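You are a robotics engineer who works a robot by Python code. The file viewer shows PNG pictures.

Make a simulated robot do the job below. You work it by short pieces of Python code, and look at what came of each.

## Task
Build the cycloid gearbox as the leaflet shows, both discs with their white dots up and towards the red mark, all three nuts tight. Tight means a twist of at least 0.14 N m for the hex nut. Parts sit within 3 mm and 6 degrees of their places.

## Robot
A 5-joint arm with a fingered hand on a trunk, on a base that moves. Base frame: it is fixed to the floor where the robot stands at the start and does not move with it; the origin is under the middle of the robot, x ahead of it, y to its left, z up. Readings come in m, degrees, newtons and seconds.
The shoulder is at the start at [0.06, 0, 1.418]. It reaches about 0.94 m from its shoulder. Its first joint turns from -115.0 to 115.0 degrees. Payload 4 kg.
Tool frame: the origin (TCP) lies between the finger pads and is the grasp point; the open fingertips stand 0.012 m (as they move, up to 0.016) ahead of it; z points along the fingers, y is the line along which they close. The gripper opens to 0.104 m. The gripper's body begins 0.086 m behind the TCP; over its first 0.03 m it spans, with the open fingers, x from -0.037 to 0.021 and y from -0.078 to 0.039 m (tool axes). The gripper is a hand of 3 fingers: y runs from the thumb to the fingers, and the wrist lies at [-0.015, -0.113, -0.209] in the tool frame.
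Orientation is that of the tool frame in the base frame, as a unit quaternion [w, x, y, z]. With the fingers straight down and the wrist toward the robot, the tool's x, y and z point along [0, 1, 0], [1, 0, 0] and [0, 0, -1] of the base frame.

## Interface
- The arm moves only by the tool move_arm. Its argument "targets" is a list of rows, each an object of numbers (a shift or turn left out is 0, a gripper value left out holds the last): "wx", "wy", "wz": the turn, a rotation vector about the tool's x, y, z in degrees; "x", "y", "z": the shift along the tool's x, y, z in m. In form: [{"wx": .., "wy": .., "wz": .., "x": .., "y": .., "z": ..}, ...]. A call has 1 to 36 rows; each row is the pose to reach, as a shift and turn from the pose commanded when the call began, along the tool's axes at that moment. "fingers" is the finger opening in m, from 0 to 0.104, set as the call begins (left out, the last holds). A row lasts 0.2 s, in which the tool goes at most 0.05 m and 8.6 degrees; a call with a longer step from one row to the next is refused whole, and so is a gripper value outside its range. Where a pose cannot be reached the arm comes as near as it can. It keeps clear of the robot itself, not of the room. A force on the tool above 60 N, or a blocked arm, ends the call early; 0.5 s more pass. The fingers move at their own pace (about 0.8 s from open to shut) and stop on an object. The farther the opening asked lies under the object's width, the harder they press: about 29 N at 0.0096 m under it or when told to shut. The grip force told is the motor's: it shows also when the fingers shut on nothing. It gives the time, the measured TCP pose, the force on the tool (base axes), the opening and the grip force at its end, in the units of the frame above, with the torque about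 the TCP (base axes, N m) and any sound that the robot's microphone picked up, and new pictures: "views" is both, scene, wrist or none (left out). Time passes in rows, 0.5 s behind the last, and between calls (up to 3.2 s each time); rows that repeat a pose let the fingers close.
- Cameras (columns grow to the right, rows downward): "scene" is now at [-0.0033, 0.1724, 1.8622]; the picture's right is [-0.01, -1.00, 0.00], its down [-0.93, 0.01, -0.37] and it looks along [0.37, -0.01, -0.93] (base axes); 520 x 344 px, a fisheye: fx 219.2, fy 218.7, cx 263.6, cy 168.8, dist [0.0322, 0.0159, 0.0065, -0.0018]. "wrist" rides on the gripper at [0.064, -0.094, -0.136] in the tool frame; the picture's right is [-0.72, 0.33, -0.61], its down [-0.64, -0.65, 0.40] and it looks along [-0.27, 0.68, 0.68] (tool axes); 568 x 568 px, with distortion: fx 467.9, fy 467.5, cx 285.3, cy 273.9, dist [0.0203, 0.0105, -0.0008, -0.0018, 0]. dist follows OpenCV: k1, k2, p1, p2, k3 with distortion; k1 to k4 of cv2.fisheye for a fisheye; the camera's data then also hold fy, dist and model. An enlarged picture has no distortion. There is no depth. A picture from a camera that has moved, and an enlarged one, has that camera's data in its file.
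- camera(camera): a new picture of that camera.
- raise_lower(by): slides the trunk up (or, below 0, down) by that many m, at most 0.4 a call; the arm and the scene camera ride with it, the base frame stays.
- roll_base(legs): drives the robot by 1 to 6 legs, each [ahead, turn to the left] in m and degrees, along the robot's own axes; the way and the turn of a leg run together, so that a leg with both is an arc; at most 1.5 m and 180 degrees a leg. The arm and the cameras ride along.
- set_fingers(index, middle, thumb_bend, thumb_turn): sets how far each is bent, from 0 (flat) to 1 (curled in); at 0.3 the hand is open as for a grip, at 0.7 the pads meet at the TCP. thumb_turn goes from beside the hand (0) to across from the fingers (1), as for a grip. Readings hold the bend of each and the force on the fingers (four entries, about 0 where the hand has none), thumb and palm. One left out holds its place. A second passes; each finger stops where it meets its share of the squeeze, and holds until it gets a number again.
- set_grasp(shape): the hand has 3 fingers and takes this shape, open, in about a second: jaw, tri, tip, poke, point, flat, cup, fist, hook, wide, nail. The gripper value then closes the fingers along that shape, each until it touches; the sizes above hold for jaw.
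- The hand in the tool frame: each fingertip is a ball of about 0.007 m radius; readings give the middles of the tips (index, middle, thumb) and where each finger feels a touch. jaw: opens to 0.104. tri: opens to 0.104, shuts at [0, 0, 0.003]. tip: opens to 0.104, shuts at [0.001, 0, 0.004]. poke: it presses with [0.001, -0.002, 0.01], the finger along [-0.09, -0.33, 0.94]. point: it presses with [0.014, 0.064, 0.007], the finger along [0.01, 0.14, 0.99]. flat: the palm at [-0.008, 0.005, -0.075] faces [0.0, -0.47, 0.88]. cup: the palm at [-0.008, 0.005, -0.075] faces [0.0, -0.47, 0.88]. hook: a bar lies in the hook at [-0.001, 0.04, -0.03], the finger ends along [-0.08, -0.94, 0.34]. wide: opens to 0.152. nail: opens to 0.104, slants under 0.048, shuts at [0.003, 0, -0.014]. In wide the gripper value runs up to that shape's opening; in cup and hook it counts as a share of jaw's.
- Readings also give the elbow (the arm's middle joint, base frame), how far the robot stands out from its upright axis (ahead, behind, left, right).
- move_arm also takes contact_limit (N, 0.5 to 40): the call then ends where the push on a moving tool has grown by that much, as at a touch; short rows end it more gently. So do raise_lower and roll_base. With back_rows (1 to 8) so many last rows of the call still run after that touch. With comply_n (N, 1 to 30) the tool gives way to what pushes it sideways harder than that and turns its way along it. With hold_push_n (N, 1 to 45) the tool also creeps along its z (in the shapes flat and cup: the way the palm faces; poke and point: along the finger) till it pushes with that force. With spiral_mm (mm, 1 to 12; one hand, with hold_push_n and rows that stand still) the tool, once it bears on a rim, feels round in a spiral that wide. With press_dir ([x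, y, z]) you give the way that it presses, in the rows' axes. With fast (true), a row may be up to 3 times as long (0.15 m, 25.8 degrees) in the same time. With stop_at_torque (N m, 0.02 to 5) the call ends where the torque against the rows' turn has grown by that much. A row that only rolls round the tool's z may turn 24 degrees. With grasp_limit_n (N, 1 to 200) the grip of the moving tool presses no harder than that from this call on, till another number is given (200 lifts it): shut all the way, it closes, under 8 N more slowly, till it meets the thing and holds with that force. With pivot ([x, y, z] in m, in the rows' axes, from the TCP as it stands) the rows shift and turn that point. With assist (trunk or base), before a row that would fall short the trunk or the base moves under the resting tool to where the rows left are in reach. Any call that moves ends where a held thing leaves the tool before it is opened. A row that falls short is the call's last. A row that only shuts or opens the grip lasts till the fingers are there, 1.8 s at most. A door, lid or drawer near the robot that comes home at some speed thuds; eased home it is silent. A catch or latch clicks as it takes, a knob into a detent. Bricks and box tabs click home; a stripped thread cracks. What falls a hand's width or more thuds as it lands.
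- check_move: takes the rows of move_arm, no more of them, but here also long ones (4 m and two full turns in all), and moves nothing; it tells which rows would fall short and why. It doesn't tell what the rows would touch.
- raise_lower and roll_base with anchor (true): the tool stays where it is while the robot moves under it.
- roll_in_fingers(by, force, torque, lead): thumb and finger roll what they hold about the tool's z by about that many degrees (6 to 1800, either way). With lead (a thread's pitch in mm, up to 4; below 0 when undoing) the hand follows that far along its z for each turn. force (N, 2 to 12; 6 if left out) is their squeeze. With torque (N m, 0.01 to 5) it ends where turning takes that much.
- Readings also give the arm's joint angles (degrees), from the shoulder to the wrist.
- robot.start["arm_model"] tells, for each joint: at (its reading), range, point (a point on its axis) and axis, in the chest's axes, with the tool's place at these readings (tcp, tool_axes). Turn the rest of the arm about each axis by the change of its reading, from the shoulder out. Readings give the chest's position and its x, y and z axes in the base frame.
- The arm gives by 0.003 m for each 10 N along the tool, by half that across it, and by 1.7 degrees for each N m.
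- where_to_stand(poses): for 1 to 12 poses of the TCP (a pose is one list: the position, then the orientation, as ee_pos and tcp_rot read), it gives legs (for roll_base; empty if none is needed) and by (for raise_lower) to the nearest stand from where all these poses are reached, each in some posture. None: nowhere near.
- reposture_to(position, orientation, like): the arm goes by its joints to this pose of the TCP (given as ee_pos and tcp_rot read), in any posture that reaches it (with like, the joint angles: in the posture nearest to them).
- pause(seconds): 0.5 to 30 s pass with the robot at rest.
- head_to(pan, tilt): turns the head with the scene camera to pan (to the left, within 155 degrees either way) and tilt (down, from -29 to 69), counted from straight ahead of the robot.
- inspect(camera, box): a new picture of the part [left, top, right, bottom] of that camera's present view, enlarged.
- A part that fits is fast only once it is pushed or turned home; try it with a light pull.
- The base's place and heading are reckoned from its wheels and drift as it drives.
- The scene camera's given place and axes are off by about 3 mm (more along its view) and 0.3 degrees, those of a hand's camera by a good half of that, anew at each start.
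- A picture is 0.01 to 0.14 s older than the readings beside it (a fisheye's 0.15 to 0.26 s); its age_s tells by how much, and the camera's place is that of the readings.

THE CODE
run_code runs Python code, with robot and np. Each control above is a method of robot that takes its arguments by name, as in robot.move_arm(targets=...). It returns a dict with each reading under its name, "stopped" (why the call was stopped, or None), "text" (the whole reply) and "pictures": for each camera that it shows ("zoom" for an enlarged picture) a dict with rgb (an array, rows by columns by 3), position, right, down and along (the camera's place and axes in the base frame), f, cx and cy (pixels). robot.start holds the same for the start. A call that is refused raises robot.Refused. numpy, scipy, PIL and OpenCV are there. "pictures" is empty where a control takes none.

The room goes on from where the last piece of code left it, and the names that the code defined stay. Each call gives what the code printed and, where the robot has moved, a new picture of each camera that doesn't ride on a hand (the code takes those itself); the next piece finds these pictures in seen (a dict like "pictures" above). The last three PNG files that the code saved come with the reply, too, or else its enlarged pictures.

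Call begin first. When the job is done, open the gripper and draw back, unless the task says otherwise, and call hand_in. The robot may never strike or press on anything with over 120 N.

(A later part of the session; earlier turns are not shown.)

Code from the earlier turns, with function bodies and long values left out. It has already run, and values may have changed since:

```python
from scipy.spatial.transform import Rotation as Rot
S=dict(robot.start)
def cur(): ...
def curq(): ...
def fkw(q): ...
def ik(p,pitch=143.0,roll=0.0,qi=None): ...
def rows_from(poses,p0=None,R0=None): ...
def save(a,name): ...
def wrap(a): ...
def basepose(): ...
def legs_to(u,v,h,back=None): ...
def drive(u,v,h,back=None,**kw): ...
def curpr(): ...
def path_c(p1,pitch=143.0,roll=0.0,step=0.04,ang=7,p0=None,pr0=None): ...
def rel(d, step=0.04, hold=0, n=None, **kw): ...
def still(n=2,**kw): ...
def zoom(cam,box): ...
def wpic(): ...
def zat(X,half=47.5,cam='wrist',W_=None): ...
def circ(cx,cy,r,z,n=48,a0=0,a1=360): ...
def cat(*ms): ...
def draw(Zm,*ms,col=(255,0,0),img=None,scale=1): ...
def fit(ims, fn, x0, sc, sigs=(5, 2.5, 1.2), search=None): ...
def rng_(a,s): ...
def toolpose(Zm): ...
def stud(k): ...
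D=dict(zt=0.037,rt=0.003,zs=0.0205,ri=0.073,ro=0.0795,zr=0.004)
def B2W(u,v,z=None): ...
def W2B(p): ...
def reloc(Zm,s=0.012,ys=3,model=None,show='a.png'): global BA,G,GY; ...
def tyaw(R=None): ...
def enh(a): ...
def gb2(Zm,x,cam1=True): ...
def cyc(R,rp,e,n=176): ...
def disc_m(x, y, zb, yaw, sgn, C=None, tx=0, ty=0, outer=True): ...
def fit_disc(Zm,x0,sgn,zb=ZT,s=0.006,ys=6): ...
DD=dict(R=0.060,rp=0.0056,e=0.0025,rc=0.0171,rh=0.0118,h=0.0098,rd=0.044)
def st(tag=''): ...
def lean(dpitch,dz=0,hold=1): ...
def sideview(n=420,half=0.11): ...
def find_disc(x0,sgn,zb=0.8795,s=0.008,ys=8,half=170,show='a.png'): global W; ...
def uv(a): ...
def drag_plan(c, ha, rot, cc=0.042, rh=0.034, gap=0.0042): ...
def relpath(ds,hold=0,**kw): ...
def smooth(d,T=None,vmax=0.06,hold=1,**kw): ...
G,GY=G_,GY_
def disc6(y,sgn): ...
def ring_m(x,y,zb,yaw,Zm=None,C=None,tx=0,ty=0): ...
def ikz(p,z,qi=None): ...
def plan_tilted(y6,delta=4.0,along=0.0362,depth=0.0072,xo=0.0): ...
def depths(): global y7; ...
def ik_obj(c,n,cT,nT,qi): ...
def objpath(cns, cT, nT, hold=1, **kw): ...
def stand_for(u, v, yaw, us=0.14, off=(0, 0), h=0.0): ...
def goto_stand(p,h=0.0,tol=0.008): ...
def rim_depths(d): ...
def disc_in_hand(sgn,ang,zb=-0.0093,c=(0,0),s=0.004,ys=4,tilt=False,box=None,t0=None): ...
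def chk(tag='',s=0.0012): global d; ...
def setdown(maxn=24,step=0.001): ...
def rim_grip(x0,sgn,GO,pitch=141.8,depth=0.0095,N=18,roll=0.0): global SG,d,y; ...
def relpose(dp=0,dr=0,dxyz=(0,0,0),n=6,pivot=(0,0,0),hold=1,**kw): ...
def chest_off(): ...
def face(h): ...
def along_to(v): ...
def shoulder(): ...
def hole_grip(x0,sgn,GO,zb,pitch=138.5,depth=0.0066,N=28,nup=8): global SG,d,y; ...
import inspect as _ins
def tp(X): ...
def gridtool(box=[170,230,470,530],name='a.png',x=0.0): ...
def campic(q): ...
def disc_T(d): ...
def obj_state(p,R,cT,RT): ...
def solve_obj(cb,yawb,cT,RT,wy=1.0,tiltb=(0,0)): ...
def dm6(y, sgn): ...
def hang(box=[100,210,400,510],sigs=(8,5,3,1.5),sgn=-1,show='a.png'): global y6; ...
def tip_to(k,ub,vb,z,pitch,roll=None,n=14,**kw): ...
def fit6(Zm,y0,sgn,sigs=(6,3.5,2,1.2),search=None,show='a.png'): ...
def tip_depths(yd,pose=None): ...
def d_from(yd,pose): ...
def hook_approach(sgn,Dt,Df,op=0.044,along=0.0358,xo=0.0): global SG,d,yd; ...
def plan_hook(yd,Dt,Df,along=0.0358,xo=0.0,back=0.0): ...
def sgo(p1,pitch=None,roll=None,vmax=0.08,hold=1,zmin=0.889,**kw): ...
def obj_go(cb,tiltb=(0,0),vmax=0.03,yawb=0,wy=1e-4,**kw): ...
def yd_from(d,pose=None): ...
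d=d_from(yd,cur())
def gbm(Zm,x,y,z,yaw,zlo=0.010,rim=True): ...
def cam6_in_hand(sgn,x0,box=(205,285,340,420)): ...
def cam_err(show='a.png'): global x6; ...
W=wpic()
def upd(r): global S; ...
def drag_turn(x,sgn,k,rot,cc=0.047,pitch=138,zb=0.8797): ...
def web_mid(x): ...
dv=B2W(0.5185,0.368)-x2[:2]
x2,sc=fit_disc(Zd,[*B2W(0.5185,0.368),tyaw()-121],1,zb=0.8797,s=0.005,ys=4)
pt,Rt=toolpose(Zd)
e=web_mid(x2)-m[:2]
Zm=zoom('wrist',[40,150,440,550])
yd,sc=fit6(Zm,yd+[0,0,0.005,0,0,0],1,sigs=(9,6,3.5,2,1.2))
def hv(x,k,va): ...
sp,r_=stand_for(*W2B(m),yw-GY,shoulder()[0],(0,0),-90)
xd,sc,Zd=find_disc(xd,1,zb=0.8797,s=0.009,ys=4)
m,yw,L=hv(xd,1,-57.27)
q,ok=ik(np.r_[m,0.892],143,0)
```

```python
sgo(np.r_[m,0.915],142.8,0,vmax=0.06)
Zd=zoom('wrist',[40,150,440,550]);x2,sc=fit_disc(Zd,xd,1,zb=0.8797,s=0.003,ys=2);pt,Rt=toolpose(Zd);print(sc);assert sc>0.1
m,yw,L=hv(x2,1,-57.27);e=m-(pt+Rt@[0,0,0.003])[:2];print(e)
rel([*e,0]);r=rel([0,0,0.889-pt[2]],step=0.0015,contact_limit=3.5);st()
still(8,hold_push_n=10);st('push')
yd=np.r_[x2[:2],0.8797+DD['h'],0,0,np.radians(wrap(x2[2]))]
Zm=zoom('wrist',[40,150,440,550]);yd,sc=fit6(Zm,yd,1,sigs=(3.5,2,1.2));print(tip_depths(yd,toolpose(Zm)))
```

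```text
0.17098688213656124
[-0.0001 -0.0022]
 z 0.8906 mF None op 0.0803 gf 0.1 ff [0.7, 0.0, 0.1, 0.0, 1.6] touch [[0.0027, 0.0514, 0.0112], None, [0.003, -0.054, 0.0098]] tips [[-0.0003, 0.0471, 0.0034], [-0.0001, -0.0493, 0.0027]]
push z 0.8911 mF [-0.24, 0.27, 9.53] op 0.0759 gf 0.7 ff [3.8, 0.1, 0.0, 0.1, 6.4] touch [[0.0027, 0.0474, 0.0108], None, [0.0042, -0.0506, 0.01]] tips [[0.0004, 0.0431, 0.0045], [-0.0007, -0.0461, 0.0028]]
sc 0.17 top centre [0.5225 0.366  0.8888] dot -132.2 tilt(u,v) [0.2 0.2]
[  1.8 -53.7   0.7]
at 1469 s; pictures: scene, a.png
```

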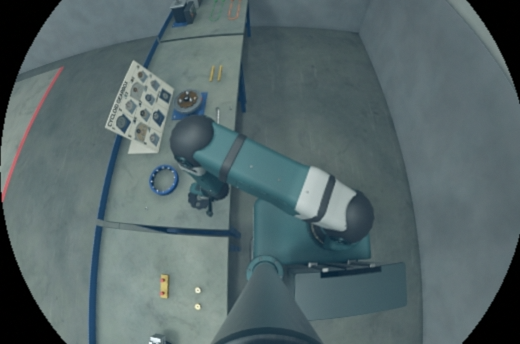

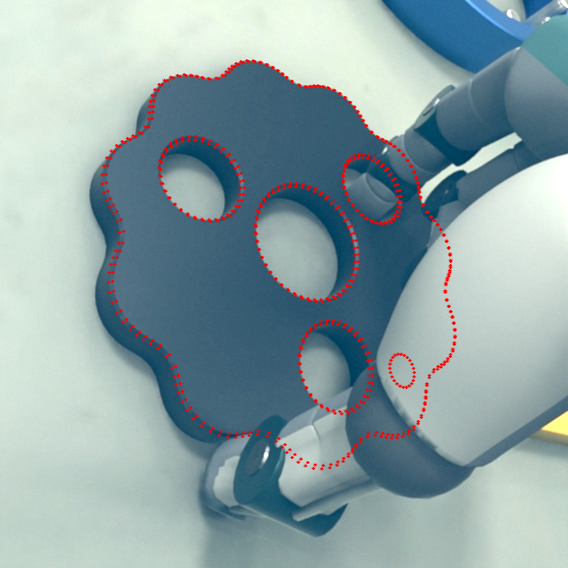

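```python
still(10,fingers=0.0,grasp_limit_n=14,hold_push_n=10);st('shut')
for i in range(10):
    r=rel([0,0,0.0018],hold=2);st('up')
    if S['opening']<0.062: break
    if cur()[0][2]>0.9005: break
Zm=zoom('wrist',[40,150,440,550]);yd,sc=fit6(Zm,yd+[0,0,0.005,0,0,0],1,sigs=(9,6,3.5,2,1.2));print(tip_depths(yd,toolpose(Zm)))
```

```text
shut z 0.8915 mF [-0.63, 0.06, 10.34] op 0.0682 gf 14.2 ff [16.0, 0.0, 0.0, 0.0, 16.0] touch [[-0.0009, 0.0386, 0.0075], None, [0.0017, -0.0428, 0.0063]] tips [[-0.0013, 0.0389, 0.004], [-0.0009, -0.0421, 0.0033]]
up z 0.8916 mF [0.79, -0.39, 3.47] op 0.0674 gf 13.8 ff [15.0, 0.0, 0.0, 0.0, 14.1] touch [[-0.0008, 0.0367, 0.0049], None, [0.0016, -0.0387, 0.0055]] tips [[-0.0013, 0.0389, 0.004], [-0.0009, -0.0421, 0.0033]]
up z 0.8905 mF [0.19, 0.71, -1.46] op 0.0678 gf 14.1 ff [13.0, 0.0, 0.0, 0.0, 11.6] touch [[-0.001, 0.0361, 0.0041], None, [0.0027, -0.0365, 0.0031]] tips [[0.0, 0.0393, 0.0038], [0.0005, -0.0418, 0.0029]]
up z 0.8925 mF [-0.28, 0.22, -4.02] op 0.0678 gf 14.2 ff [12.5, 0.0, 0.0, 0.0, 11.8] touch [[-0.0006, 0.0348, 0.0045], None, [0.0028, -0.0375, 0.0032]] tips [[0.0, 0.0393, 0.0038], [0.0005, -0.0418, 0.0029]]
up z 0.8937 mF [0.32, 0.3, -4.96] op 0.0678 gf 14.0 ff [12.9, 0.0, 0.0, 0.0, 12.0] touch [[-0.0012, 0.0344, 0.0047], None, [0.0023, -0.0375, 0.003]] tips [[0.0, 0.0393, 0.0038], [0.0005, -0.0418, 0.0029]]
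up z 0.8954 mF [-0.3, 0.21, -5.21] op 0.0679 gf 14.1 ff [13.1, 0.0, 0.0, 0.0, 11.8] touch [[0.0007, 0.0346, 0.0049], None, [0.0025, -0.0369, 0.0026]] tips [[0.0, 0.0393, 0.0038], [0.0005, -0.0418, 0.0029]]
up z 0.8956 mF [0.39, -0.05, -4.43] op 0.0685 gf 13.9 ff [13.0, 0.0, 0.1, 0.0, 11.9] touch [[0.0007, 0.0348, 0.0041], None, [0.0003, -0.0366, 0.0026]] tips [[0.0, 0.0393, 0.0038], [-0.0012, -0.0422, 0.003]]
up z 0.9007 mF [-0.06, 0.16, -5.22] op 0.0685 gf 14.0 ff [12.9, 0.0, 0.0, 0.0, 12.0] touch [[0.0005, 0.035, 0.0036], None, [0.0013, -0.0371, 0.0033]] tips [[0.0, 0.0393, 0.0038], [0.0002, -0.0414, 0.0028]]
sc 0.16 top centre [0.5236 0.3657 0.8937] dot -133.1 tilt(u,v) [3.  5.7]
[ -1.8 -62.5  -1.7]
at 1477 s; pictures: scene, a.png
```

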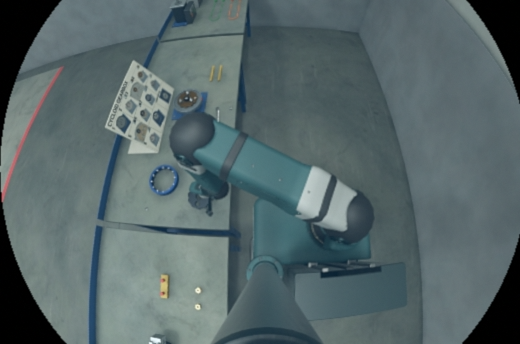

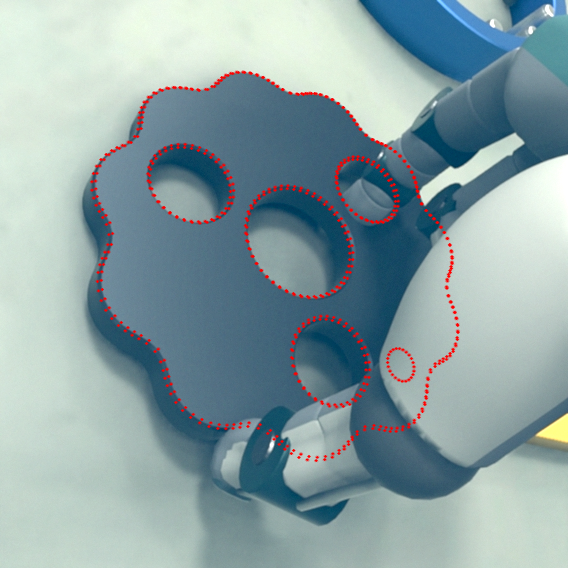

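```python
smooth([0,0,0.005],vmax=0.006,hold=2);st('up')
if S['opening']>0.062:
    dv=B2W(0.519,0.333)-B2W(0.5235,0.366);smooth([*dv,0.001],vmax=0.02,hold=2,contact_limit=6);st('slid')
Zm=zoom('wrist',[40,150,440,550]);yd[:2]+=dv;yd,sc=fit6(Zm,yd+[0,0,0.005,0,0,0],1,sigs=(9,6,3.5,2,1.2));print(tip_depths(yd,toolpose(Zm)))
if S['opening']>0.062:
    dv=B2W(0.519,0.262)-B2W(0.519,0.333);smooth([*dv,0.0],vmax=0.03,hold=2,contact_limit=6);st('slid')
    Zm=zoom('wrist',[40,150,440,550]);yd[:2]+=dv;yd[3:]=(Rot.from_euler('z',-7,degrees=True)*Rot.from_rotvec(yd[3:])).as_rotvec();yd,sc=fit6(Zm,yd,1,sigs=(12,9,6,3.5,2,1.2),show='b.png');print(tip_depths(yd,toolpose(Zm)))
```

```text
up z 0.9046 mF [0.0, -0.02, -5.02] op 0.0666 gf 14.2 ff [13.1, 0.0, 0.0, 0.0, 12.7] touch [[-0.0004, 0.0352, 0.0038], None, [0.0022, -0.0371, 0.0027]] tips [[-0.0006, 0.0384, 0.0046], [0.0008, -0.0418, 0.003]]
slid z 0.9082 mF [-0.47, -0.09, -5.04] op 0.0668 gf 13.8 ff [13.1, 0.0, 0.0, 0.0, 13.0] touch [[-0.0011, 0.0353, 0.0038], None, [0.0013, -0.0369, 0.0027]] tips [[-0.0003, 0.0393, 0.0041], [0.0003, -0.0414, 0.003]]
sc 0.16 top centre [0.5178 0.3325 0.9012] dot -137.5 tilt(u,v) [ 6.5 11.3]
[ -0.4 -59.   -0.1]
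slid z 0.9054 mF [0.08, 0.37, -4.74] op 0.0668 gf 14.4 ff [12.6, 0.0, 0.0, 0.0, 12.5] touch [[0.0002, 0.0347, 0.004], None, [0.001, -0.0369, 0.0028]] tips [[-0.0003, 0.0393, 0.0041], [0.0003, -0.0414, 0.003]]
sc 0.17 top centre [0.5187 0.2599 0.9025] dot -145.1 tilt(u,v) [1.5 0.6]
[ -0.1 -61.9   0.4]
at 1487 s; pictures: scene, a.png, b.png
```

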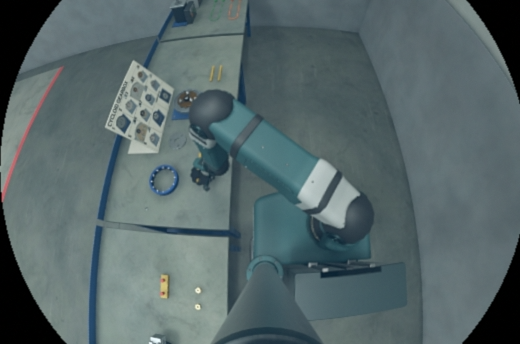

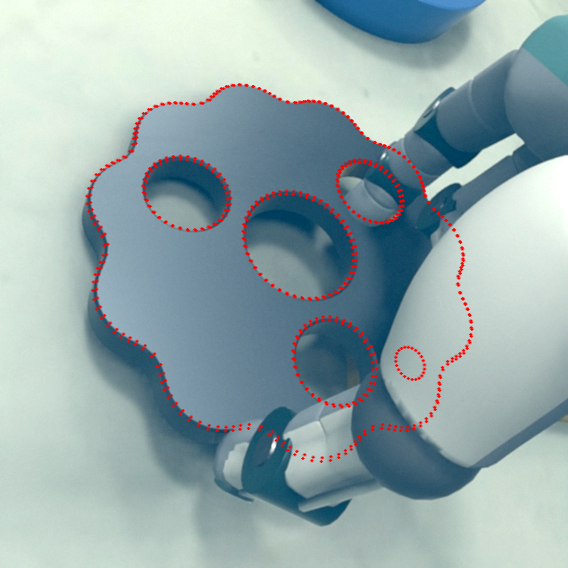

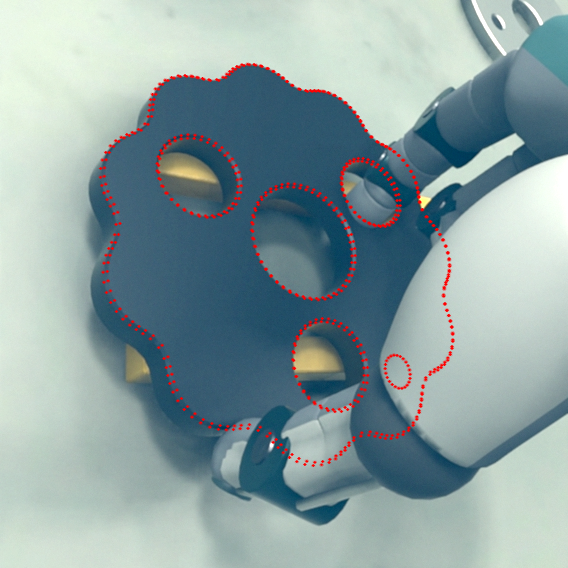

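```python
setdown(maxn=8);still(5,fingers=0.080);st();rel([0,0,0.05],step=0.008,contact_limit=4)
sgo(np.r_[yd[:2]-0.02*uv(tyaw()),0.975],143,0)
xd,sc,Zd=find_disc([*yd[:2],GY-145],1,zb=0.8912,s=0.006,ys=4)
dot=wrap(xd[2]-GY)%360;th2=dot-192.5;print(dot,th2)
c_=W2B(xd[:2]);sp,r_=stand_for(c_[0],c_[1],th2,0.075,(0,-0.0358),-60);print(sp,r_)
sp2,r_=stand_for(0.6476,-0.1358,-12.5,0.115,(0,-0.0358),-60);print(sp2,r_)
```

```text
down z 0.9049 mF [1.09, 0.24, -0.46] op 0.0664 gf 14.1 ff [13.4, 0.1, 0.1, 0.0, 12.1] touch [[-0.0004, 0.0348, 0.0035], None, [0.0008, -0.0364, 0.0031]] tips [[-0.0003, 0.0393, 0.0041], [0.0003, -0.0414, 0.003]]
 z 0.9021 mF [0.01, 0.12, -0.35] op 0.0807 gf 0.1 ff [0.0, 0.0, 0.1, 0.0, 0.0] touch None tips [[0.0004, 0.0472, 0.0041], [-0.0004, -0.0477, 0.0027]]
disc [0.5165 0.2586] dot -145.1 sc 0.20
214.8565066179928 22.356506617992807
[0.045  0.1128] 0.5193137070442593
[0.085  0.0189] 0.5780058493842634
at 1496 s; pictures: scene, a.png
```

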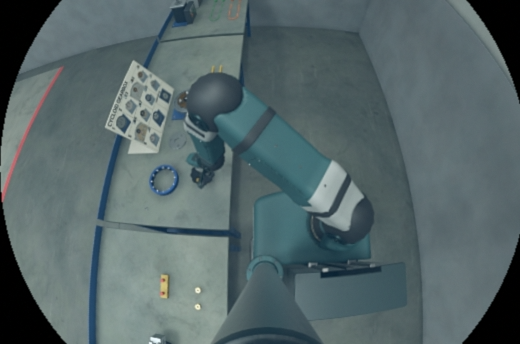

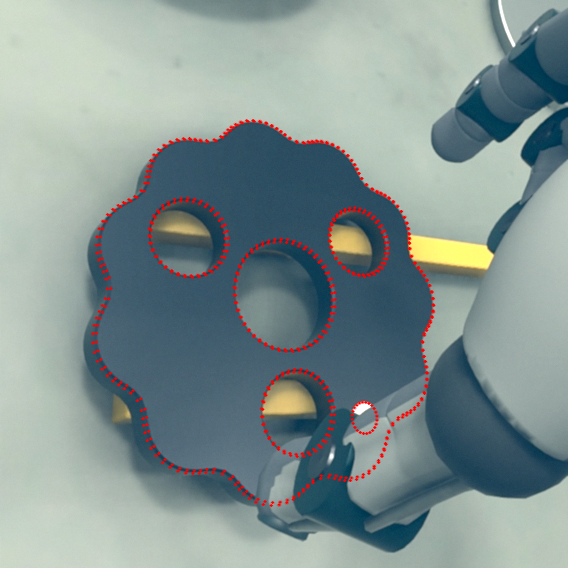

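```python
rel([0,0,0.06],step=0.02);upd(robot.set_grasp(shape='jaw'));still(3,fingers=0.043)
b=basepose();face(np.degrees(np.arctan2(sp[1]-b[1],sp[0]-b[0])));along_to(sp[1]);face(-60);print(basepose(),shoulder())
sgo(B2W(0.57,-0.15,1.03),150,0,vmax=0.15)
W=wpic();Zm=zat(G+[0,0,0.01],160);reloc(Zm,s=0.015,model=lambda x:gbm(Zm,*x),show='b.png')
sgo(B2W(0.51,0.235,0.975),140,0,vmax=0.15)
xd,sc,Zd=find_disc([*B2W(0.5165,0.2586),GY-145],1,zb=0.8912,s=0.012,ys=4)
yd=np.r_[xd[:2],0.8912+DD['h'],0,0,np.radians(wrap(xd[2]))]
q,P,R,ang,e=plan_hook(yd,10.8,1.2,along=0.0365);print(q,q[1:4].sum(),ang,W2B(P))
```

```text
base [  0.0532   0.1103 -91.7035] None
[  0.0467   0.1075 -59.8035] [0.0811 0.0576 1.3615]
reloc [ 0.0456 -7.7714] 0.34547125815941726 0.17864861022388429
disc [0.523  0.2662] dot -145.3 sc 0.28
[-82.5123  71.5794 110.3575 -51.7065   0.0079] 130.23035039261666 -167.78589494700424 [0.556  0.2799 0.8986]
at 1513 s; pictures: scene, b.png, a.png
```

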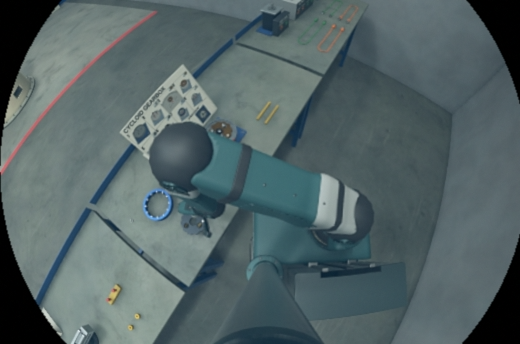

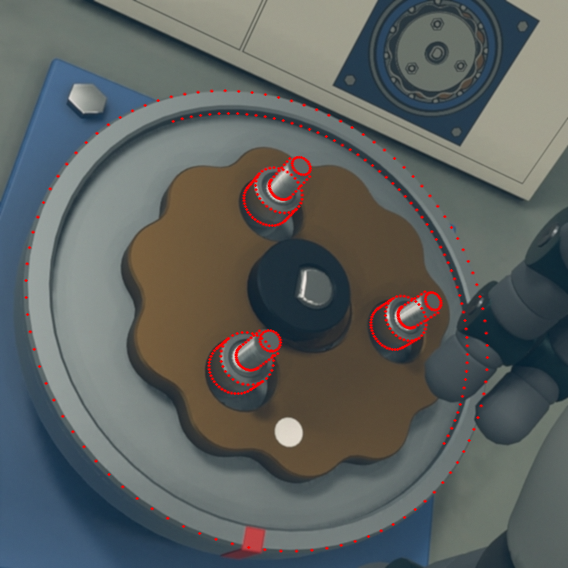

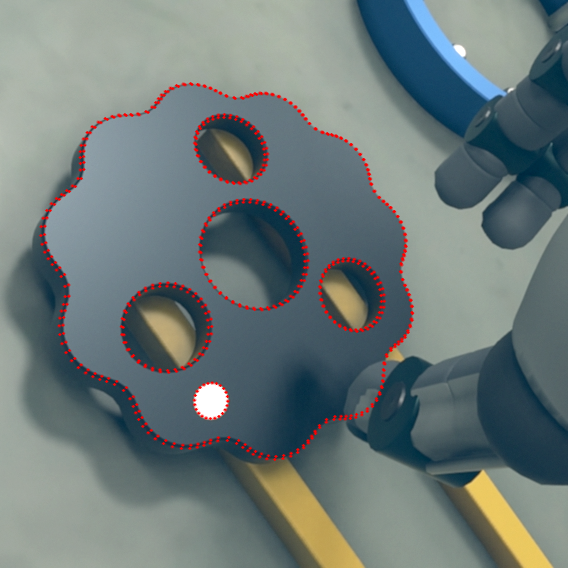

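```python
exec(_ins.getsource(hook_approach).replace("assert sc>0.12","assert sc>0.09"))
hook_approach(1,11.2,1.2,op=0.043,along=0.0365)
```

```text
plan [-82.5179  67.0682 114.0604 -51.3943   0.0036] 129.73430827155343 ang -167.79429035901927 1.318944953254686e-13
sc 0.16 top centre [0.524  0.2664 0.8999] dot -145.2 tilt(u,v) [ 0.1 -0.2]
STOP stopped in row 10: the force on the tool changed by as much as was asked; the commanded pose now lies on the row's line, as far along as the tool got
in z 0.8993 mF None op 0.0428 gf 0.0 ff [0.0, 0.1, 0.1, 0.0, 1.0] touch [None, None, [0.0042, -0.0332, 0.0122]] tips [[0.0053, 0.029, 0.0044], [-0.0003, -0.0289, 0.0039]]
pre 0.8993 None 0.0428 [0.0, 0.1, 0.1, 0.0, 1.0, 0.0] disc c [ -0.18 -34.89] ang -167.59 sc 0.14 zb 0.31 tilt [13.43  0.1 ]
   depths [-0.7, -0.8, 12.2]
[array([0.5824, 0.295 , 0.9017]), array([0.5877, 0.2789, 0.9018]), array([0.5323, 0.2685, 0.8888])]
at 1520 s; pictures: scene, a.png
```

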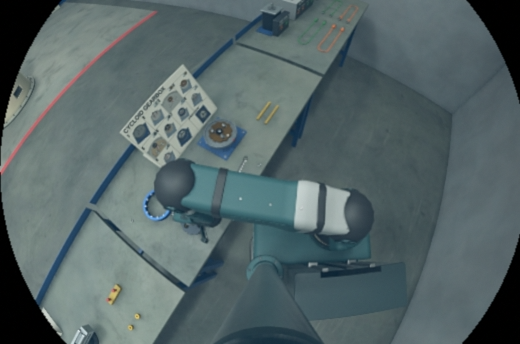

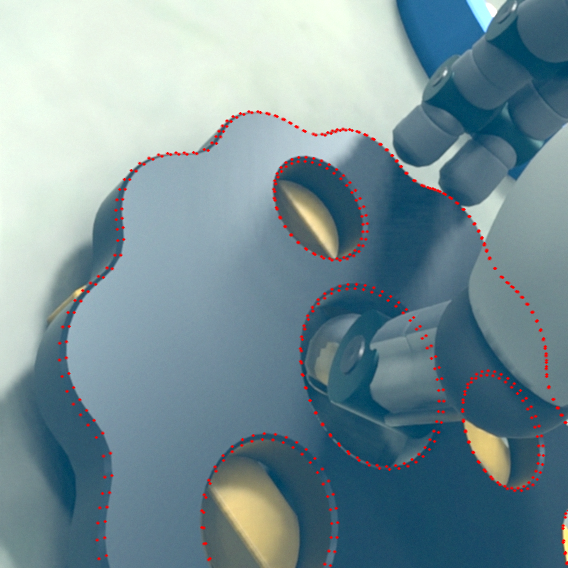

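```python
f=np.array(S['fingertips'][2]);f[0]=0
r=relpose(dp=0.8,n=4,pivot=f,contact_limit=5)
still(14,fingers=0.0,grasp_limit_n=28);st('shut');chk()
for i in range(6):
    r=rel([0,0,0.002],hold=2);chk('up')
    if r['stopped'] or S['opening']<0.015 or rim_depths(d)[2]<3.0: break
save(d['im'],'a.png');st();print(obj_state(*cur(),*disc_T(d)))
yw=wrap(180-d['ang']);b=basepose()
for L in (0.07,0.08,0.09,0.10,0.11,0.12):
    sh=shoulder()[:2]+L*uv(b[2]);dv=np.array([0.6476,-0.1358])-sh;print(L,b[:2]+L*uv(b[2]),np.degrees(np.arctan2(dv[1],dv[0])-np.arcsin((0.015+d['c'][0])/np.linalg.norm(dv))),yw)
```

```text
shut z 0.8982 mF [-0.2, -0.02, 0.08] op 0.0268 gf 28.3 ff [18.2, 8.5, 0.1, 0.1, 28.4] touch [[0.0081, 0.0149, 0.0032], [-0.0104, 0.0189, 0.0036], [0.0012, -0.0199, 0.0005]] tips [[0.0078, 0.0178, 0.0039], [0.0009, -0.0249, 0.0029]]
 0.8982 [-0.2, -0.02, 0.08] 0.0268 [18.2, 8.5, 0.1, 0.1, 28.4, 0.0] disc c [  0.04 -34.63] ang -164.61 sc 0.12 zb 1.44 tilt [12.57  0.31]
   depths [3.3, 2.4, 11.7]
up 0.9006 [0.44, -0.3, -0.98] 0.0265 [18.1, 8.2, 0.0, 0.0, 29.2, 0.0] disc c [  0.84 -34.88] ang -165.38 sc 0.13 zb 0.72 tilt [11.65  0.28]
   depths [3.4, 2.6, 11.1]
up 0.9035 [-0.13, 0.5, -5.82] 0.0264 [17.9, 8.2, 0.0, 0.1, 29.4, 0.1] disc c [  0.87 -35.04] ang -165.47 sc 0.13 zb 0.55 tilt [11.33 -0.25]
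   depths [3.6, 2.7, 11.0]
up 0.9035 [0.02, 0.01, -5.81] 0.0264 [17.9, 8.5, 0.0, 0.0, 29.6, 0.0] disc c [  0.87 -35.08] ang -165.50 sc 0.13 zb 0.55 tilt [11.3  -0.27]
   depths [3.6, 2.7, 11.0]
up 0.9058 [0.14, 0.24, -5.74] 0.0269 [18.4, 9.3, 0.0, 0.0, 30.3, 0.1] disc c [  0.98 -35.94] ang -165.49 sc 0.13 zb 0.23 tilt [10.4   0.09]
   depths [4.0, 2.5, 11.3]
up 0.9081 [0.05, 0.01, -5.75] 0.0269 [18.4, 9.2, 0.1, 0.0, 30.3, 0.0] disc c [  1.02 -35.95] ang -165.50 sc 0.14 zb 0.10 tilt [10.26  0.21]
   depths [4.0, 2.6, 11.2]
up 0.9091 [0.52, 0.04, -5.47] 0.0268 [18.4, 9.2, 0.0, 0.0, 30.0, 0.0] disc c [  1.03 -35.95] ang -165.52 sc 0.14 zb 0.16 tilt [10.28  0.16]
   depths [4.0, 2.6, 11.2]
 z 0.9091 mF [0.52, 0.04, -5.47] op 0.0268 gf 27.8 ff [18.4, 9.2, 0.0, 0.0, 30.0] touch [[0.0073, 0.0143, 0.0034], [-0.0093, 0.0175, 0.0023], [0.0011, -0.0221, 0.0007]] tips [[0.0078, 0.0178, 0.0039], [0.0009, -0.0269, 0.0031]]
(array([0.5235, 0.266 , 0.9011]), np.float64(-143.16647306328298), array([-2.4129, -0.6282]))
0.07 [0.086  0.0576] -17.0191656751252 -14.477380297206082
0.08 [0.0909 0.0489] -16.293690015013677 -14.477380297206082
0.09 [0.0959 0.0402] -15.54886433959738 -14.477380297206082
0.1 [0.1009 0.0315] -14.784177944620144 -14.477380297206082
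0.11 [0.1059 0.0229] -13.9991219531608 -14.477380297206082
0.12 [0.1109 0.0142] -13.193191797977585 -14.477380297206082
at 1531 s; pictures: scene, a.png
```

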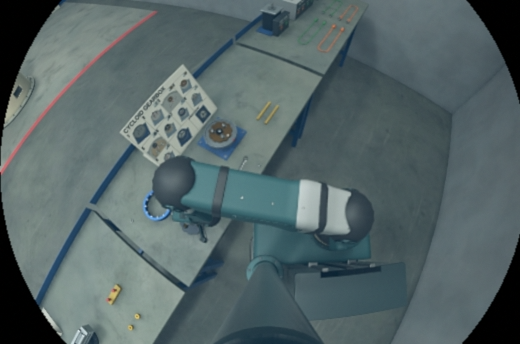

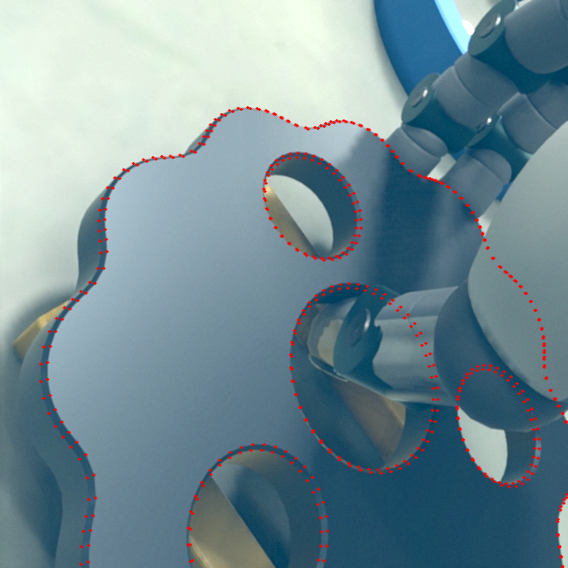

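```python
smooth([*(-0.025*uv(GY)),0.018],vmax=0.025);chk('up')
r=upd(robot.roll_base(legs=[[0.104,0]]));print(basepose(),r['stopped']);chk('drive');print(obj_state(*cur(),*disc_T(d)))
assert rim_depths(d)[0]<6.2
def swing(X,pitch,n=34,zf=0.7):
    p0,_=cur();pi,ro=curpr();q,_=ik(p0,pi,ro);R0=fkw(q)[1];ps=[]
    for t in np.arange(1,n+1)/n:
        sz=(1-np.cos(np.pi*min(1,t/zf)))/2;sx=(1-np.cos(np.pi*max(0,(t-0.1)/0.9)))/2
        p=p0+(X-p0)*[sx,sx,sz];q,ok=ik(p,pi+(pitch-pi)*sz,ro,q);assert ok;ps.append((p,fkw(q)[1]))
    r=upd(robot.move_arm(targets=rows_from(ps+[ps[-1]],p0,R0)));assert not r['stopped'],r['stopped']
swing(B2W(0.528,-0.148,1.0),131.5,zf=0.6);chk('view')
W=wpic();Zm=zat(G+[0,0,0.01],140);reloc(Zm,s=0.009,model=lambda x:gbm(Zm,*x))
cT,RT=disc_T(d)
for wy in (0.01,1):
    q,e=solve_obj([0.6476,-0.1358,0.98],180,cT,RT,wy);print(wy,q,q[1:4].sum(),obj_state(*fkw(q),cT,RT))
```

```text
up 0.9273 None 0.0268 [18.5, 9.1, 0.1, 0.0, 30.0, 0.0] disc c [  1.16 -36.06] ang -165.47 sc 0.15 zb 0.29 tilt [10.17  0.08]
   depths [4.3, 2.8, 11.4]
[  0.1074   0.0329 -59.749 ] None
drive 0.9271 None 0.0262 [18.4, 9.3, 0.0, 0.1, 29.8, 0.0] disc c [  0.67 -35.85] ang -165.22 sc 0.15 zb 0.27 tilt [10.65 -1.93]
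   depths [4.0, 2.7, 11.3]
(array([0.549 , 0.1778, 0.9194]), np.float64(-141.78301938577695), array([-0.8659, -2.5772]))
  >> out of reach, approached as far as the arm can: row 19 (row 19: the arm would meet the robot's body; short by 0.007 m and 1.0 degrees)
view 1.0002 None 0.0261 [18.3, 8.8, 0.1, 0.0, 28.8, 0.0] disc c [  4.82 -35.95] ang -172.77 sc 0.17 zb -0.74 tilt [8.71 3.42]
   depths [4.5, 3.8, 10.0]
reloc [-6.5969  4.1245] 0.37283415548268195 0.08106153726087958
0.01 [-45.2398  56.7592 112.1297 -34.738    4.7304] 134.1508956643561 (array([ 0.6476, -0.1358,  0.98  ]), np.float64(168.51754175726398), array([0.0003, 0.0013]))
1 [-46.2406  56.5137 111.7028 -33.7648  -3.22  ] 134.45177109720078 (array([ 0.6476, -0.1358,  0.98  ]), np.float64(175.0323615307833), array([1.4112, 5.5154]))
at 1538 s; pictures: scene, a.png
```

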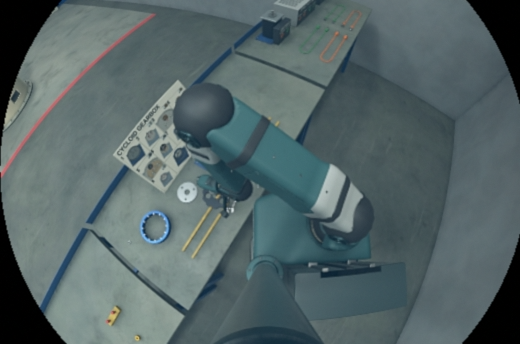

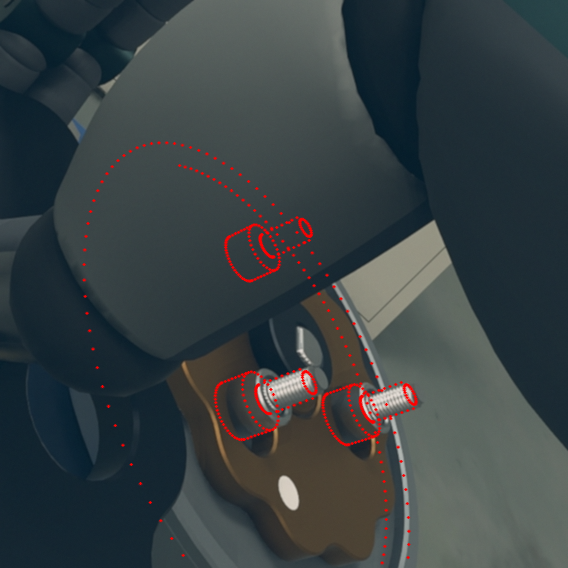

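```python
G=G-[-0.0066,0.0041,0];GY=BA=GY-0.3728   # undo the poor fit
chk('now');print(obj_state(*cur(),*disc_T(d)),curq())
r=upd(robot.roll_base(legs=[[0.085,-30]]));print(basepose(),shoulder(),r['stopped']);chk('drive',s=0.003);print(obj_state(*cur(),*disc_T(d)))
cT,RT=disc_T(d)
for wy in (0.01,1):
    q,e=solve_obj([0.6476,-0.1358,0.98],180,cT,RT,wy);print(wy,q,q[1:4].sum(),obj_state(*fkw(q),cT,RT))
def reach(P,pitch,roll):
    ps,ok=path_c(P,pitch,roll);t=robot.check_move(targets=rows_from(ps))['text'];return ok and t.startswith('every row'),t[:200]
for u_ in (0.55,0.565,0.58): print(u_,reach(B2W(u_,-0.175,1.0),133,2))
save(d['im'],'a.png')
```

```text
now 1.0002 None 0.0261 [18.3, 8.8, 0.1, 0.0, 28.8, 0.0] disc c [  4.83 -35.95] ang -172.77 sc 0.17 zb -0.74 tilt [8.71 3.42]
   depths [4.6, 3.8, 10.0]
(array([0.5198, 0.0241, 0.992 ]), np.float64(-169.4356831396343), array([-3.2675,  3.0276])) [-63.7  52.3 137.4 -58.4   0.1]
[  0.1263  -0.0503 -90.949 ] [ 0.127  -0.111   1.3599] None
drive 1.0011 None 0.0253 [16.0, 9.7, 0.0, 0.1, 28.2, 0.1] disc c [  2.34 -35.73] ang -169.00 sc 0.17 zb -0.26 tilt [9.16 4.84]
   depths [4.9, 4.4, 10.7]
(array([ 0.4784, -0.2716,  0.9936]), np.float64(163.3044949060125), array([0.1695, 5.2598]))
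0.01 [-85.4029  57.0201 111.8944 -35.3139   6.6233] 133.60058547195402 (array([ 0.6476, -0.1358,  0.98  ]), np.float64(-179.3563443010551), array([-0.    , -0.0001]))
1 [-85.3497  57.0344 111.9115 -35.3448   7.065 ] 133.60115477532702 (array([ 0.6476, -0.1358,  0.98  ]), np.float64(-179.71427451578109), array([-0.0304, -0.3184]))
0.55 (True, 'every row is in reach\nfingertips at the last pose, as now bent (base frame): [[0.563, 0.036, 0.998], [0.569, 0.024, 0.999], [0.522, 0.025, 0.992]]')
0.565 (True, 'every row is in reach\nfingertips at the last pose, as now bent (base frame): [[0.577, 0.042, 0.998], [0.583, 0.03, 0.999], [0.536, 0.03, 0.992]]')
0.58 (True, 'every row is in reach\nfingertips at the last pose, as now bent (base frame): [[0.591, 0.048, 0.998], [0.597, 0.036, 0.999], [0.55, 0.036, 0.992]]')
at 1540 s; pictures: scene, a.png
```

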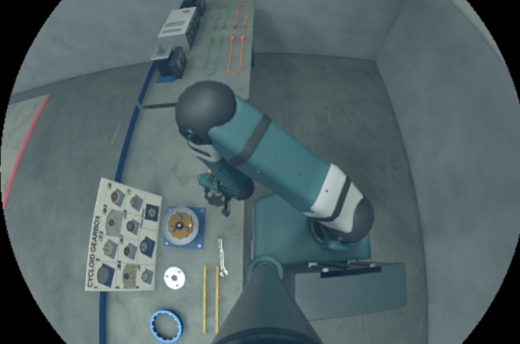

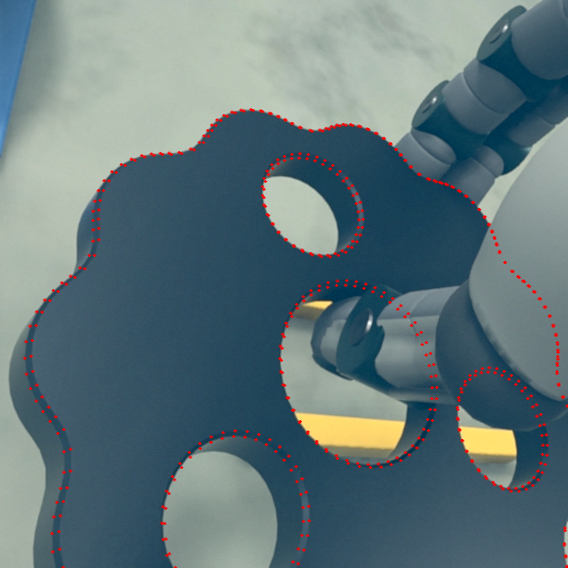

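```python
_src=_ins.getsource(relpose).replace("    r=upd(robot.move_arm(targets=rows_from(ps+[ps[-1]]*hold,p0,R0),**kw))","    rows=rows_from(ps+[ps[-1]]*hold,p0,R0);t=robot.check_move(targets=rows)['text']\n    if not t.startswith('every row'): raise Exception(t[:400])\n    r=upd(robot.move_arm(targets=rows,**kw))")
exec(_src)
sgo(B2W(0.555,-0.178,1.0),133.6,6.6,vmax=0.05);chk('view',s=0.003)
W=wpic();Zm=zat(G+[0,0,0.01],140);reloc(Zm,s=0.015,model=lambda x:gbm(Zm,*x))
cT,RT=disc_T(d)
for wy in (0.01,1):
    q,e=solve_obj([0.6476,-0.1358,0.98],180,cT,RT,wy);print(wy,q,q[1:4].sum(),obj_state(*fkw(q),cT,RT))
```

```text
view 0.9981 None 0.0262 [17.1, 10.2, 0.0, 0.0, 29.6, 0.0] disc c [  1.05 -35.21] ang -168.69 sc 0.14 zb 0.70 tilt [10.08  4.74]
   depths [4.8, 4.5, 12.0]
reloc [ 0.8799 -1.9644] -0.36812927474168333 0.16010007092694303
0.01 [-85.1779  57.1405 112.4726 -36.9255   6.4266] 132.68763229640027 (array([ 0.6476, -0.1358,  0.98  ]), np.float64(-178.70070990118782), array([-0.    , -0.0001]))
1 [-85.0729  57.1687 112.5019 -36.9794   7.3078] 132.69118791103256 (array([ 0.6476, -0.1358,  0.98  ]), np.float64(-179.40378803123514), array([-0.06  , -0.6447]))
at 1545 s; pictures: scene, a.png
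```

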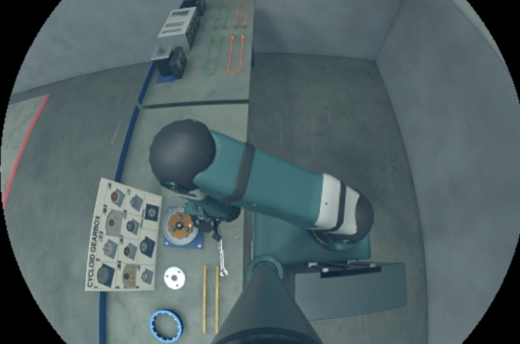

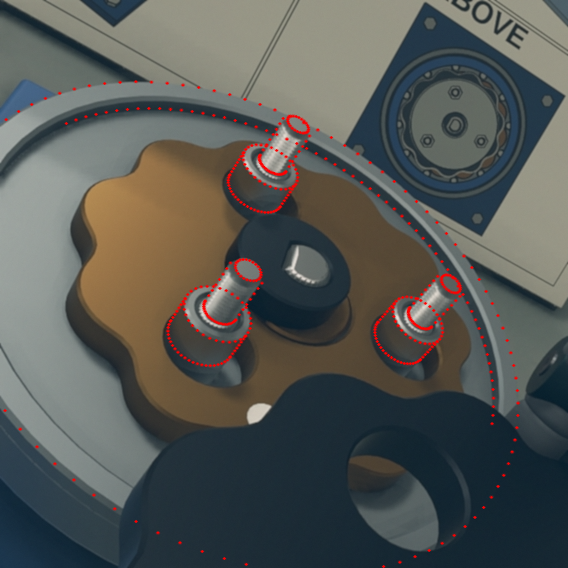

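```python
SEAT=[0.6476,-0.1362]
obj_go([*SEAT,0.984],yawb=180,wy=1,vmax=0.06);chk('over',s=0.003);print(obj_state(*cur(),*disc_T(d)))
assert rim_depths(d)[0]<7.3
obj_go([*SEAT,0.9635],yawb=180,wy=1,vmax=0.015,contact_limit=5);chk('in',s=0.003);s_=obj_state(*cur(),*disc_T(d));print(s_)
for i in range(2):
    if np.hypot(s_[0][0]-SEAT[0],s_[0][1]-SEAT[1])>0.0014 or abs(wrap(s_[1]-180))>2.2:
        obj_go([*SEAT,0.9632],yawb=180,wy=1,vmax=0.008,contact_limit=4);chk('in',s=0.003);s_=obj_state(*cur(),*disc_T(d));print(s_)
Zm=zoom('wrist',[20,220,368,568])
im=draw(Zm,cat(*[circ(*stud(k)[:2],D['rt'],G[2]+D['zt'],24) for k in range(3)]),img=enh(Zm['rgb']));save(im,'a.png')
```

```text
over 0.9901 None 0.0255 [16.5, 10.9, 0.1, 0.0, 29.0, 0.0] disc c [  1.52 -35.31] ang -167.83 sc 0.14 zb 0.89 tilt [10.09  6.44]
   depths [4.3, 6.0, 12.0]
(array([ 0.6495, -0.1345,  0.985 ]), np.float64(-178.73337212683865), array([0.567 , 0.7832]))
in 0.9701 None 0.0255 [16.3, 10.8, 0.0, 0.0, 28.9, 0.0] disc c [  1.36 -35.21] ang -167.71 sc 0.12 zb 0.64 tilt [9.93 6.45]
   depths [4.3, 5.9, 11.8]
(array([ 0.6462, -0.1367,  0.9645]), np.float64(-179.700212845519), array([-0.1971, -0.0194]))
in 0.9672 None 0.0255 [16.3, 10.9, 0.1, 0.0, 28.9, 0.1] disc c [  1.37 -35.24] ang -167.74 sc 0.12 zb 0.56 tilt [9.84 6.46]
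   depths [4.3, 5.9, 11.7]
(array([ 0.6487, -0.1356,  0.9616]), np.float64(-179.7374766325627), array([-0.1821,  0.0616]))
at 1553 s; pictures: scene, a.png
```

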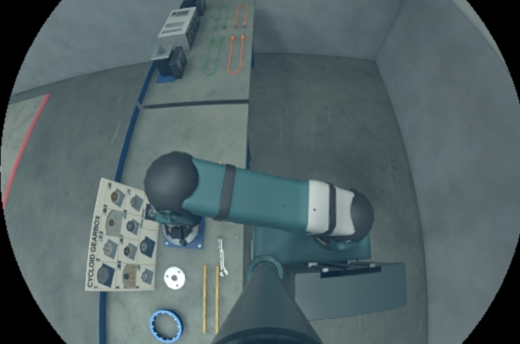

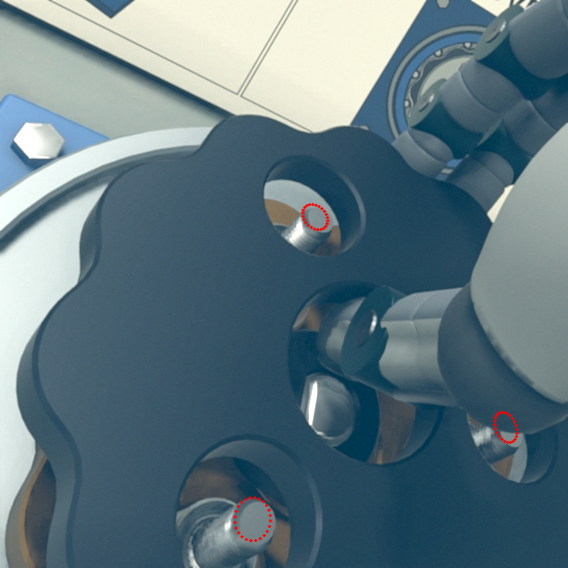

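```python
r=still(8,fingers=0.042);st('released')
r=rel([0,0,0.04],step=0.008,contact_limit=4);st()
sgo(B2W(0.60,-0.165,1.04),155,0)
W=wpic();Zm=zat(G+[0,0,0.015],160)
yk,sc=fit6(Zm,np.r_[B2W(0.6476,-0.1358,G[2]+0.0198),0,0,np.radians(wrap(GY+180))],1,show='b.png');save(enh(Zm['rgb']),'a.png')
```

```text
released z 0.9672 mF [0.2, 0.11, -0.59] op 0.0426 gf 0.1 ff [0.1, 0.0, 0.0, 0.0, 0.1] touch None tips [[0.0057, 0.0274, 0.0036], [0.0001, -0.0291, 0.0025]]
 z 1.0055 mF None op 0.0426 gf 0.0 ff [0.1, 0.1, 0.0, 0.1, 0.1] touch None tips [[0.0057, 0.0274, 0.0036], [0.0001, -0.0291, 0.0025]]
sc 0.28 top centre [ 0.6476 -0.1372  0.9485] dot -179.7 tilt(u,v) [0.4 0.1]
at 1561 s; pictures: scene, b.png, a.png
```

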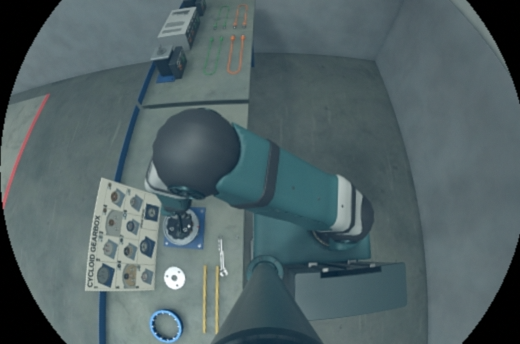

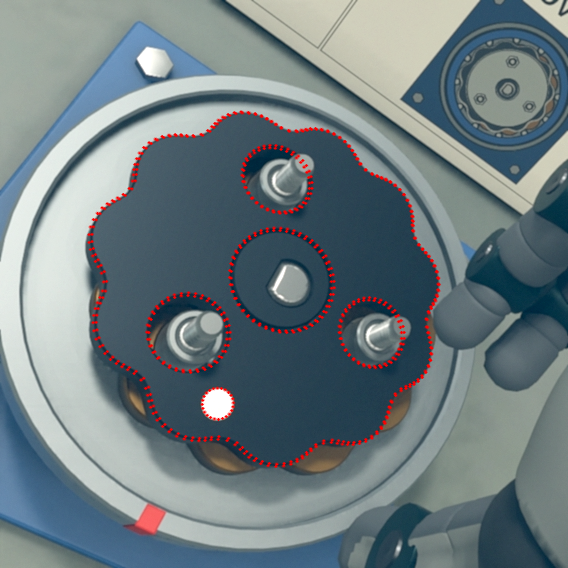

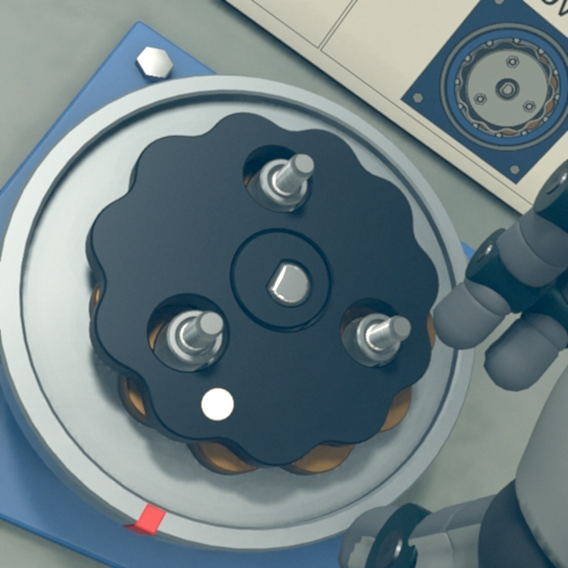

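```python
sgo(B2W(0.58,-0.18,1.06),145,0)
print(legs_to(0.045,0.02,-35,True))
```

```text
[[0, 49.030520033431], [-0.10771816191516824, 0], [0, 6.550357277934438]]
at 1563 s; pictures: scene
```

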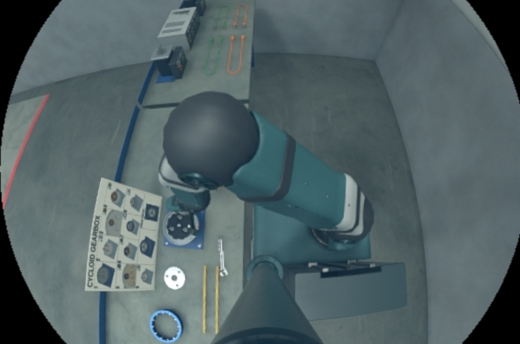

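```python
drive(0.035,0.025,-40,True);print(shoulder())
sgo(B2W(0.585,-0.16,1.04),152,0,vmax=0.18)
def gbm2(Zm,x,y,z,yaw): return cat(gbm(Zm,x,y,z,yaw,zlo=0.02),disc_m(*(np.array([x,y])+0.002*uv(yaw+90)),z+0.0098,yaw+180.3,1))
W=wpic();Zm=zat(G+[0,0,0.01],160);reloc(Zm,s=0.012,model=lambda x:gbm2(Zm,*x),show='b.png')
yk,sc=fit6(Zm,np.r_[B2W(0.6476,-0.1358,G[2]+0.0198),0,0,np.radians(wrap(GY+180))],1,show=None)
sgo(B2W(0.665,0.235,1.01),152,0,vmax=0.18)
W=wpic();Zm=zat(B2W(0.712,0.305,0.9),150)
xr,sc=fit(Zm,lambda x:ring_m(x[0],x[1],0.8797,x[2],Zm),[*B2W(0.712,0.305),GY+10.6],[5e-4,5e-4,0.5],search=[rng_(0.012,0.0015)]*2+[rng_(4,2)],sigs=(3.5,2,1.2));print(W2B(xr[:2]),xr[2]-GY,sc)
save(draw(Zm,ring_m(xr[0],xr[1],0.8797,xr[2],Zm),img=enh(Zm['rgb'])),'a.png');print(shoulder())
```

```text
legs [[0.0, 50.428], [-0.119, 0.0]]
base [  0.0366   0.026  -39.7809] None
[ 0.0826 -0.014   1.3601]
reloc [-0.3068  4.105 ] 0.4976520139379481 0.22903109231205232
sc 0.26 top centre [ 0.6485 -0.1366  0.948 ] dot -179.6 tilt(u,v) [0.4 0. ]
[0.7106 0.2966] 10.277259517822642 0.35857101690407434
[ 0.0805 -0.0125  1.3594]
at 1575 s; pictures: scene, b.png, a.png
```

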